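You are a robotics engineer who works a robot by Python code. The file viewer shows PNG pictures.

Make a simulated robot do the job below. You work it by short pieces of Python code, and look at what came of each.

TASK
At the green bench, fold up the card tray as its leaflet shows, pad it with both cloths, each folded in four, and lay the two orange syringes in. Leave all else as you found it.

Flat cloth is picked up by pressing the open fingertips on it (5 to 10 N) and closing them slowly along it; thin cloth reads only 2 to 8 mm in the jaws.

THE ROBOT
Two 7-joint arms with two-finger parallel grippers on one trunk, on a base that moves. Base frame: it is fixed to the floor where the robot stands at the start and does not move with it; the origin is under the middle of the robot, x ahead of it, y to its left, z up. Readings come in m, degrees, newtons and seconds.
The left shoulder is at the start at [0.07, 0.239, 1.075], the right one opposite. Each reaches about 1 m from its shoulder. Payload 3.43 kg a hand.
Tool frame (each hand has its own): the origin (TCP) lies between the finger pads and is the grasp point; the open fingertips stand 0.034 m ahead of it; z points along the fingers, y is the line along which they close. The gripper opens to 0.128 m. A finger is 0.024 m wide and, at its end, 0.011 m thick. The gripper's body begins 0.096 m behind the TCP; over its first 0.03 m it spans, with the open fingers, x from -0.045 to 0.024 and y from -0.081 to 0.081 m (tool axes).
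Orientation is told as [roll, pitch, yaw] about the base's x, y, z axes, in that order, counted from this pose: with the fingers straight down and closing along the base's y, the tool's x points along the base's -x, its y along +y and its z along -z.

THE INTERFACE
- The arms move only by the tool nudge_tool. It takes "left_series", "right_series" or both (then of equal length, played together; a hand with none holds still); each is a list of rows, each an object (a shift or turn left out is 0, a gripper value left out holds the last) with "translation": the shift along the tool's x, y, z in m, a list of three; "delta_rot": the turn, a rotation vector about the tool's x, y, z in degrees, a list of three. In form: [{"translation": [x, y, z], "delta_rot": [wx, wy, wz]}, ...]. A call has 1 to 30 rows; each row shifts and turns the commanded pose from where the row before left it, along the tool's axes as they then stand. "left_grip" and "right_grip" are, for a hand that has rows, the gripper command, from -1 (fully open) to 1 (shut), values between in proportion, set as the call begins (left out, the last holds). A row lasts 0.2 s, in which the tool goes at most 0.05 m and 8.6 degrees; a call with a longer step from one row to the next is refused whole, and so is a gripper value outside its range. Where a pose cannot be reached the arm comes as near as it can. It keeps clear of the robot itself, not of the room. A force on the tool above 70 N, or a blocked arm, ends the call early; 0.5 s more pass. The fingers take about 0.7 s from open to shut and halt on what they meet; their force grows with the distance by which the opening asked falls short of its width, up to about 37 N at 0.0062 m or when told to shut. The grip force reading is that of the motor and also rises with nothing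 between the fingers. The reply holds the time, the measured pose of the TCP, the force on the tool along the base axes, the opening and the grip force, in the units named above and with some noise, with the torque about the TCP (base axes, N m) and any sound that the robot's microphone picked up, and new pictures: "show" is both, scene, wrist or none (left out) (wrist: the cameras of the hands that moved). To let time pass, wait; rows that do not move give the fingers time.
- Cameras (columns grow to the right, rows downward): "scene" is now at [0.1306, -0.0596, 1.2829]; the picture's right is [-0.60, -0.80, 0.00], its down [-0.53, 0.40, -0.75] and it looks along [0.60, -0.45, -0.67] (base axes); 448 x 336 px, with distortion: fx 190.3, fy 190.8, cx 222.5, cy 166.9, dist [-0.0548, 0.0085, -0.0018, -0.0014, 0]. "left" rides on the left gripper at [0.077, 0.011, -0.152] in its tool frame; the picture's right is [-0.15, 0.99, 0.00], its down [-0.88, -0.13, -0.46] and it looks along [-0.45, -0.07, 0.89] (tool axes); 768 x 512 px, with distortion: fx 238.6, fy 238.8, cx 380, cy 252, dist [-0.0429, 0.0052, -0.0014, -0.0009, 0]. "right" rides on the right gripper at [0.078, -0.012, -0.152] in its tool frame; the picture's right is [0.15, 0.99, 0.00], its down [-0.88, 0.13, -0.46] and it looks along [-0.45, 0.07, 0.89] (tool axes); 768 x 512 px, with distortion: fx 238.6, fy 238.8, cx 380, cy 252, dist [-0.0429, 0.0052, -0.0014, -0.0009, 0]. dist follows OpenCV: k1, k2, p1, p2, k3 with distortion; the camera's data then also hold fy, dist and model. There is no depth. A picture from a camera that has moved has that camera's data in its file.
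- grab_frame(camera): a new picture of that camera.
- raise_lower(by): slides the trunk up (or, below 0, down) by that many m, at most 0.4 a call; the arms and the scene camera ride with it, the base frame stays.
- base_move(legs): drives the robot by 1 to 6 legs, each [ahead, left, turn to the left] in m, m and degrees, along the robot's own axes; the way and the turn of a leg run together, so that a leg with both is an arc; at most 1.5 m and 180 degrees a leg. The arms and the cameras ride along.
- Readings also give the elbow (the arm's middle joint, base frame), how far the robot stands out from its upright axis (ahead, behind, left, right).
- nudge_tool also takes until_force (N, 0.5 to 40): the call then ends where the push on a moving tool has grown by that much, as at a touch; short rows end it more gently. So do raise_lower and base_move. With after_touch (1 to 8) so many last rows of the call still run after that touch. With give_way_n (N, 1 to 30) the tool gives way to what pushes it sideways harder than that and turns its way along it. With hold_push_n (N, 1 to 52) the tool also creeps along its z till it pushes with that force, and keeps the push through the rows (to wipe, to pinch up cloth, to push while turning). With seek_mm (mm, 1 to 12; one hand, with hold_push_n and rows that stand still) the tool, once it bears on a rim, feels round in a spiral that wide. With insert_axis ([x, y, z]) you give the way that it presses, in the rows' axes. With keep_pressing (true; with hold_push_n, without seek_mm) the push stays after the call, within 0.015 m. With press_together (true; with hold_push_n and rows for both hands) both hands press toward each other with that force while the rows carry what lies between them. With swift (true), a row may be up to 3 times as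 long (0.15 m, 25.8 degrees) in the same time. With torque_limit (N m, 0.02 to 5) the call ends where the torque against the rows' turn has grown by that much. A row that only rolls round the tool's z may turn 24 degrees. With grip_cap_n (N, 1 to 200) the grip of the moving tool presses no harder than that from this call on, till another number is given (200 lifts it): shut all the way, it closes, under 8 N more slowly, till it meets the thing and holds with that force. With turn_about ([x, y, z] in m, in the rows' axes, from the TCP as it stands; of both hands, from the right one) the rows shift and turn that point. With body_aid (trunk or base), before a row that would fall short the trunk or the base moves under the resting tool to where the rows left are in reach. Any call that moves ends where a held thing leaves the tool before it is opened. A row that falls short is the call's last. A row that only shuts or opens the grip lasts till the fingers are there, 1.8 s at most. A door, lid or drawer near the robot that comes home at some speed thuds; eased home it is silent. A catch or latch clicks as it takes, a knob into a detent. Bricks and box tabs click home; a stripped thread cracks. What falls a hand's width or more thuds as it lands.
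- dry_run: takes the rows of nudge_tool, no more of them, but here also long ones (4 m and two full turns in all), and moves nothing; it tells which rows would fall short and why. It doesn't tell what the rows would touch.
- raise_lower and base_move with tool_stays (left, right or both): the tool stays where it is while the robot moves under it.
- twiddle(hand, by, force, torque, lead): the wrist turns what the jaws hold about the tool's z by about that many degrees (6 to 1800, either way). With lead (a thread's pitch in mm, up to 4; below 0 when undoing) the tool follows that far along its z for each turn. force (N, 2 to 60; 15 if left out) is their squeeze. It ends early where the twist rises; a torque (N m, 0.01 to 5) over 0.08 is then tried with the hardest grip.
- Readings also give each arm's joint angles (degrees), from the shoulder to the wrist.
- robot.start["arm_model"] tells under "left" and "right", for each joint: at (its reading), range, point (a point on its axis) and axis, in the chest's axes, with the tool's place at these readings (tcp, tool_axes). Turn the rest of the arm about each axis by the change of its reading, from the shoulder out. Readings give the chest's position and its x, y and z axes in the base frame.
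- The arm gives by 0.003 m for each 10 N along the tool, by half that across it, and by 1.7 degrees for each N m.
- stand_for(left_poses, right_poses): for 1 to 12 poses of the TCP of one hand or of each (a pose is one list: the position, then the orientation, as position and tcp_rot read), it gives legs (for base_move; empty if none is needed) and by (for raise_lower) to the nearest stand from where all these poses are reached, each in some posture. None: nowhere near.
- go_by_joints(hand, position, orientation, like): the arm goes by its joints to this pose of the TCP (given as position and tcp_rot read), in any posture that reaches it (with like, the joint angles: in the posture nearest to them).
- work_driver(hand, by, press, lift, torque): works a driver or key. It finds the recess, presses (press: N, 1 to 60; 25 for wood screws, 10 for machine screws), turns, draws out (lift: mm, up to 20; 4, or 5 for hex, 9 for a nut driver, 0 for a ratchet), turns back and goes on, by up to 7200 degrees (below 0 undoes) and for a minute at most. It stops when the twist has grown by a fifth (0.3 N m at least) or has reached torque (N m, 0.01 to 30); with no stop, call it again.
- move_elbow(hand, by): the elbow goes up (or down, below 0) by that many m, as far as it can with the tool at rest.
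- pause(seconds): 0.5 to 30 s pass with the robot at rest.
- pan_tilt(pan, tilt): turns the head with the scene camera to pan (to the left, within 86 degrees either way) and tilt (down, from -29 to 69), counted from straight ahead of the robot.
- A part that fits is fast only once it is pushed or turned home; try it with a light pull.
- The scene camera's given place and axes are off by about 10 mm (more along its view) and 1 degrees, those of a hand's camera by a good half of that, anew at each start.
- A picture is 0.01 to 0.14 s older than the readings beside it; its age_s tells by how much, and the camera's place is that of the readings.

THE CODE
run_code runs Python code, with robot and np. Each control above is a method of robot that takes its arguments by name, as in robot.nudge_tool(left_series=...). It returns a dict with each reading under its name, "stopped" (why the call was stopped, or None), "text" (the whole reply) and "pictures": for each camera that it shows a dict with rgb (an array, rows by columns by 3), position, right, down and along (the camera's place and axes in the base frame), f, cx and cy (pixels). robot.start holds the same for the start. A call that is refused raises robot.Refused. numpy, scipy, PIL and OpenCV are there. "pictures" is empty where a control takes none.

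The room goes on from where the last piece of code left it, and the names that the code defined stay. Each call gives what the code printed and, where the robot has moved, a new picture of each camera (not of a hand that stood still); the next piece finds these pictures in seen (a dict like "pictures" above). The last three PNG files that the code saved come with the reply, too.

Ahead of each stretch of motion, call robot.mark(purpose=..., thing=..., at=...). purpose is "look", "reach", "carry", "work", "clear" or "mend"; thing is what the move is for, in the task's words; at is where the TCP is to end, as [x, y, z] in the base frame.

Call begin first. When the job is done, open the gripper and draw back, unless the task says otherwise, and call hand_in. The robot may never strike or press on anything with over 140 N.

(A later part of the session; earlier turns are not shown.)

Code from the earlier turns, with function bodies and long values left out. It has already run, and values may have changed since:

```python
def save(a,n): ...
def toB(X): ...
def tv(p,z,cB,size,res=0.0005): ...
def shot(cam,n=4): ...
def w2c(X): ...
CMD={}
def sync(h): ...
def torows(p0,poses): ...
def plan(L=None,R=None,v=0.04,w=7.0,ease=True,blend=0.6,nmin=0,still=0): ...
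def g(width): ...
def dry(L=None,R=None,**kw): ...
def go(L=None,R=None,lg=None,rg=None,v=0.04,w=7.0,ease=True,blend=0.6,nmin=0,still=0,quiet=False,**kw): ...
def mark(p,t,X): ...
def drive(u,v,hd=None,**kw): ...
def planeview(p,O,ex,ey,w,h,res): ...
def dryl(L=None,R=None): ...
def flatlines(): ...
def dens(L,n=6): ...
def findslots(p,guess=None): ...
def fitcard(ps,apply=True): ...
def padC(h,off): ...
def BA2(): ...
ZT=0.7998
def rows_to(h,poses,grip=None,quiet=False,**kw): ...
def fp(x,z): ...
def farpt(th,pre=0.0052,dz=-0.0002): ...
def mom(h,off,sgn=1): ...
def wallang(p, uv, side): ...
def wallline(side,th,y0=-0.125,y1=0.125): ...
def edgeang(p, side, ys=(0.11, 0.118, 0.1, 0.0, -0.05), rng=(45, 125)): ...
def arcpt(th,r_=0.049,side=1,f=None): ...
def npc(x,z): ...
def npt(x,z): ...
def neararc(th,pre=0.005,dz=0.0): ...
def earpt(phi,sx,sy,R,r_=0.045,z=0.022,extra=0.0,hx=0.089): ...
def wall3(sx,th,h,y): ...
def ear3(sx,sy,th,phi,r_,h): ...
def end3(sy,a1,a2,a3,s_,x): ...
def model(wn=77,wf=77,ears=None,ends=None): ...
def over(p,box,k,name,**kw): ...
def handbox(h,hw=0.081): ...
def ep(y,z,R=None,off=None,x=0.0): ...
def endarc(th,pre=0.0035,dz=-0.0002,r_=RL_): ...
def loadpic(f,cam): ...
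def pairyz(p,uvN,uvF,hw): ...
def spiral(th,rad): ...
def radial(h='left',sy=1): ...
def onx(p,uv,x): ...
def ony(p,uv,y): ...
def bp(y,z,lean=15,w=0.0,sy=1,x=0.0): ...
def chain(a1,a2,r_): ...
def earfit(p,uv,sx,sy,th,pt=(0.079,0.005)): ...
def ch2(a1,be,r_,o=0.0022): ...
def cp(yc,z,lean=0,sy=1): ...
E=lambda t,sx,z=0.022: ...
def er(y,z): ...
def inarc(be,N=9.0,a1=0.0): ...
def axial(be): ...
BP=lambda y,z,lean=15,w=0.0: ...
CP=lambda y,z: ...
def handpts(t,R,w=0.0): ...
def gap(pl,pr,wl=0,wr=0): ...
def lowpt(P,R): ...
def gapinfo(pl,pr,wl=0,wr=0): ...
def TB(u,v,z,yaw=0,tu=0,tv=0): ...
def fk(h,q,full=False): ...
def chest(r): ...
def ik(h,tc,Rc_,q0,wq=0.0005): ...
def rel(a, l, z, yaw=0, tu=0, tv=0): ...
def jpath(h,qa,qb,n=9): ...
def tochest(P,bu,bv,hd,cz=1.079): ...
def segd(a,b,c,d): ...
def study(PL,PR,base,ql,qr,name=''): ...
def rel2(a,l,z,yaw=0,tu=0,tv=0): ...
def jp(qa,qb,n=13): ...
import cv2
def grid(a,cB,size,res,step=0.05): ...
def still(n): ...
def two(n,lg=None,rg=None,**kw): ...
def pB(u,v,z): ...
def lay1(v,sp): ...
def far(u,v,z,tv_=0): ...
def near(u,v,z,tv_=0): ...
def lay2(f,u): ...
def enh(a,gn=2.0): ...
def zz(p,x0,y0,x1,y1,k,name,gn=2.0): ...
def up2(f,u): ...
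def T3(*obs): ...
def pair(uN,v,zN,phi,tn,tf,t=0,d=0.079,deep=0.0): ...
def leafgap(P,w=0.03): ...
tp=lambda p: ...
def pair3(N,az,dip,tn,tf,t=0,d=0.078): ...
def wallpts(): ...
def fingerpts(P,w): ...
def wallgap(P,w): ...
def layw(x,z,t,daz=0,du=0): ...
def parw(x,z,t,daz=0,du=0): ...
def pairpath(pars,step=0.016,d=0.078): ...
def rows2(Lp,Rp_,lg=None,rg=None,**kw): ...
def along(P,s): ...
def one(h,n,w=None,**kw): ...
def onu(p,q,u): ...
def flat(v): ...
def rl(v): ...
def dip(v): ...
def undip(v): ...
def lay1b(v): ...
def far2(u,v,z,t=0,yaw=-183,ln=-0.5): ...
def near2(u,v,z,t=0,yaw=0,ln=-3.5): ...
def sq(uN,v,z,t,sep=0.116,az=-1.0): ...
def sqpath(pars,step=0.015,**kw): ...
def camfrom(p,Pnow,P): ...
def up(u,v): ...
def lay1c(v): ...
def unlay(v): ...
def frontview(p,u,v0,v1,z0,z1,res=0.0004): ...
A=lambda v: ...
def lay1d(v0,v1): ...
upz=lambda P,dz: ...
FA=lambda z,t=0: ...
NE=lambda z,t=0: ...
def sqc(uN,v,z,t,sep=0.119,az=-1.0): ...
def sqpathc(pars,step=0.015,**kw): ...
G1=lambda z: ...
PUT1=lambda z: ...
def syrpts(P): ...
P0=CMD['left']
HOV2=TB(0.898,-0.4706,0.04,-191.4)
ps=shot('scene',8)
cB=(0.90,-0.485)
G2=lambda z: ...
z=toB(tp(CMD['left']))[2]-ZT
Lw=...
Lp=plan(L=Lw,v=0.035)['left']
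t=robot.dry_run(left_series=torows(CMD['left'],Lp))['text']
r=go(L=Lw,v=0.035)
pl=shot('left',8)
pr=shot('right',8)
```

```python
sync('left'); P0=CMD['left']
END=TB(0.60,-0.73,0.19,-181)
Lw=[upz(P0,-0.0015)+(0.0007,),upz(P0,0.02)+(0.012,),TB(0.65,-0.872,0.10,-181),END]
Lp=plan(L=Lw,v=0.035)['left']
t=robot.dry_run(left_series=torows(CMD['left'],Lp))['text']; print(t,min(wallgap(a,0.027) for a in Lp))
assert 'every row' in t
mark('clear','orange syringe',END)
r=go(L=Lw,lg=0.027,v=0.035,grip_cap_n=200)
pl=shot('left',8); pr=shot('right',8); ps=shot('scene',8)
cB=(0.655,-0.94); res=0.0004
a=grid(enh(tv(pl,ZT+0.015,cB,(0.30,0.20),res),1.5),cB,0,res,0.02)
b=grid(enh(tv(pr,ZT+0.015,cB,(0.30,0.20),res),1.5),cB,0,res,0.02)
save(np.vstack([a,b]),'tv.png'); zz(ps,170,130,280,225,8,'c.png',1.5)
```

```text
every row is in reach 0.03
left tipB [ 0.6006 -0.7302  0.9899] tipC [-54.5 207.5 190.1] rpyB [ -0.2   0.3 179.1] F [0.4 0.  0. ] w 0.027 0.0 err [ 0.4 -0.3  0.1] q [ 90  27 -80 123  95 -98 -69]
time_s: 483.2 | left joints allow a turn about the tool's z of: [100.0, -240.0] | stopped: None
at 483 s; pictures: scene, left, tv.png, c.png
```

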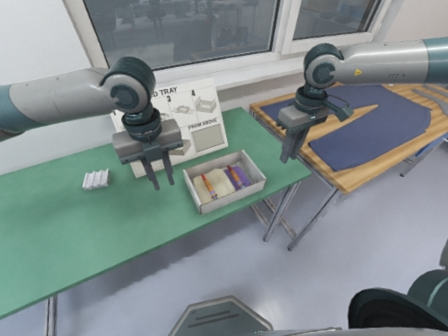

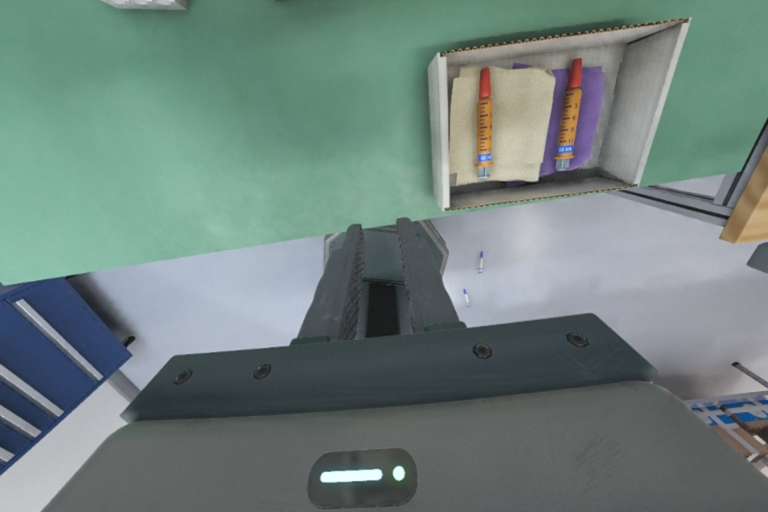

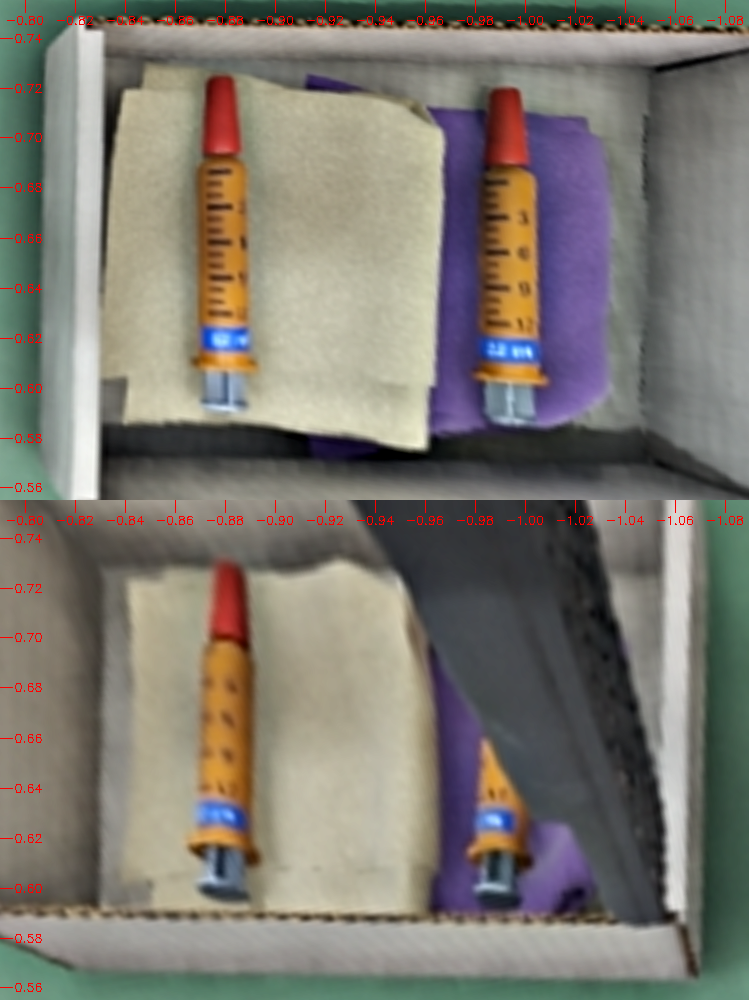

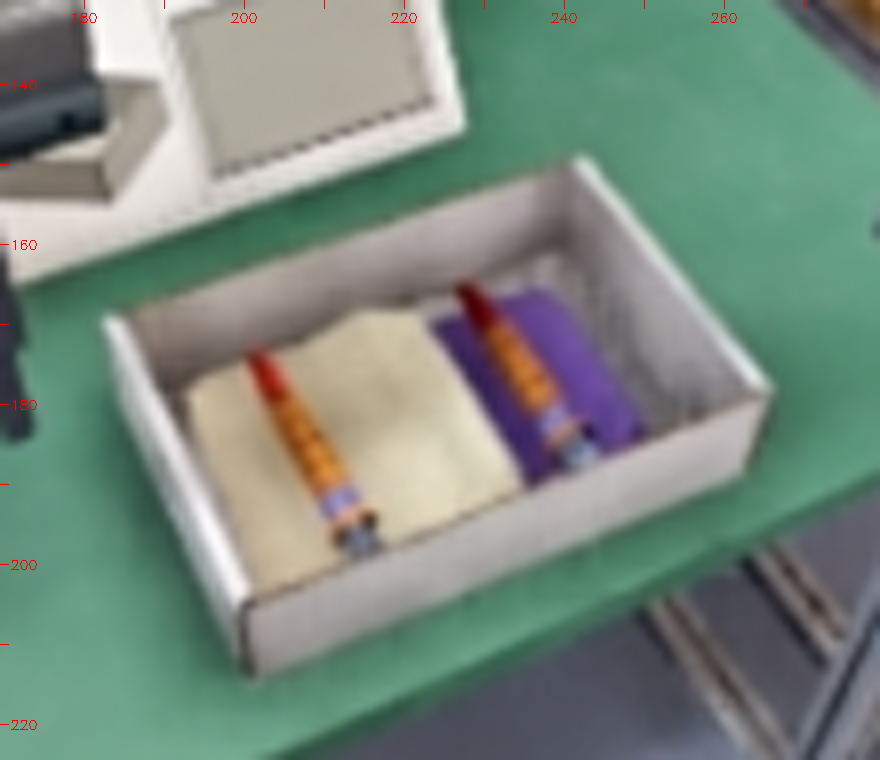

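```python
before=pl
mark('clear','card tray',CMD['left'])
r=two(3,lg=0.128,rg=0.128,grip_cap_n=200)
r=robot.pause(seconds=2.5)
pl=shot('left',8); ps=shot('scene',8)
a=grid(tv(before,ZT+0.015,cB,(0.30,0.20),res),cB,0,res,0.02); b=grid(tv(pl,ZT+0.015,cB,(0.30,0.20),res),cB,0,res,0.02)
save(np.vstack([a,b]),'tv.png')
save(cv2.resize(np.clip(ps['rgb'],0,255).astype(np.uint8),None,fx=2.5,fy=2.5,interpolation=cv2.INTER_CUBIC),'s.png')
print([l for l in r['text'].split('\n') if 'sound' in l.lower()])
```

```text
left tipB [ 0.6008 -0.7301  0.9907] tipC [-54.3 207.6 190.9] rpyB [ -0.4   0.1 179. ] F [-0.2  0.   0. ] w 0.1278 0.1 err [0. 0. 0.] q [ 90  27 -80 122  95 -99 -69]
right tipB [ 0.5292 -1.0901  0.99  ] tipC [-120.4 -153.5  190.2] rpyB [0.1 0.  0. ] F [-0.  -0.7  0.1] w 0.1281 0.0 err [0. 0. 0.] q [ 118   56 -116  123  -79   79 -133]
time_s: 484.6 | left joints allow a turn about the tool's z of: [100.0, -240.0] | right joints allow a turn about the tool's z of: [310.0, -40.0] | stopped: None
[]
at 487 s; pictures: scene, right, left, tv.png, s.png
```

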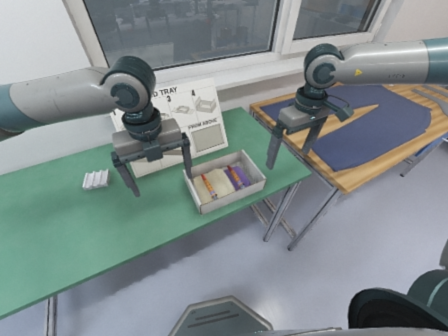

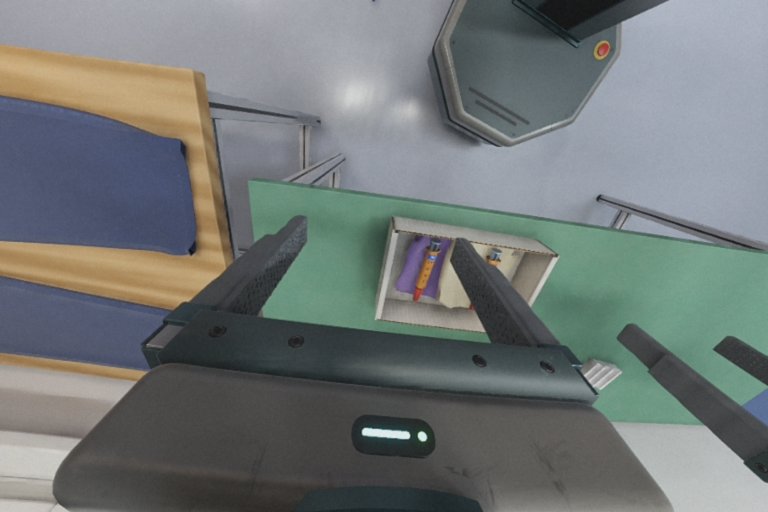

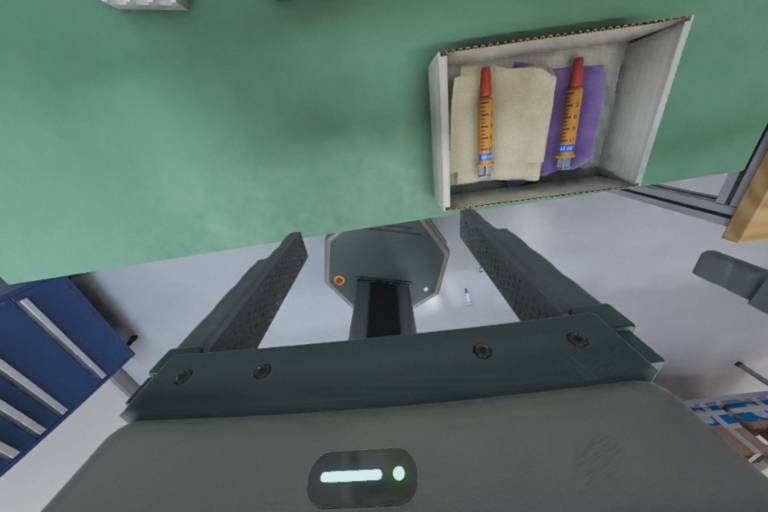

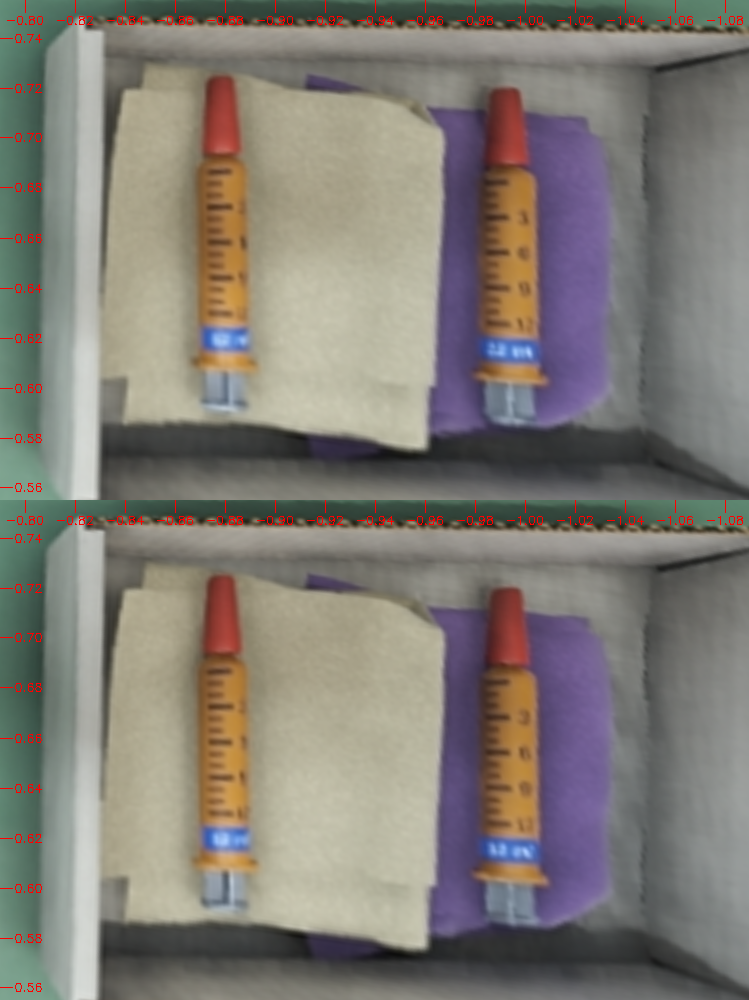

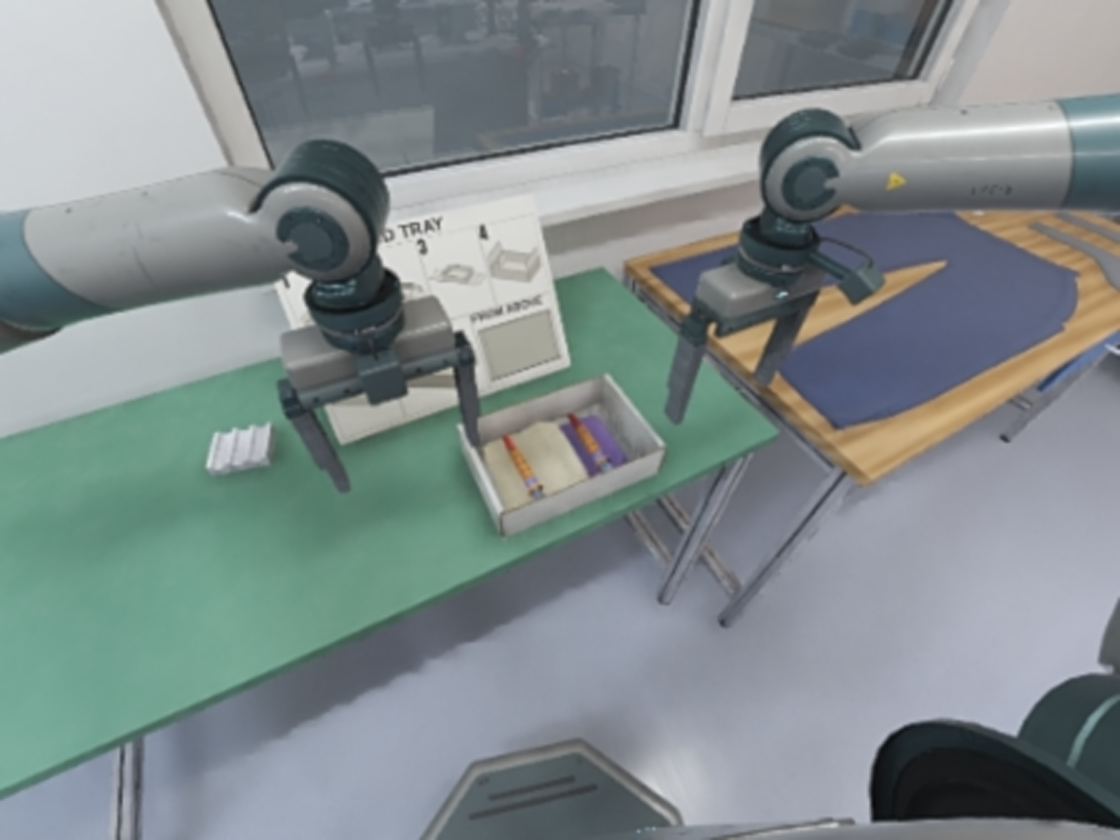

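Request:
hand_in()

```text
Handed in.
```

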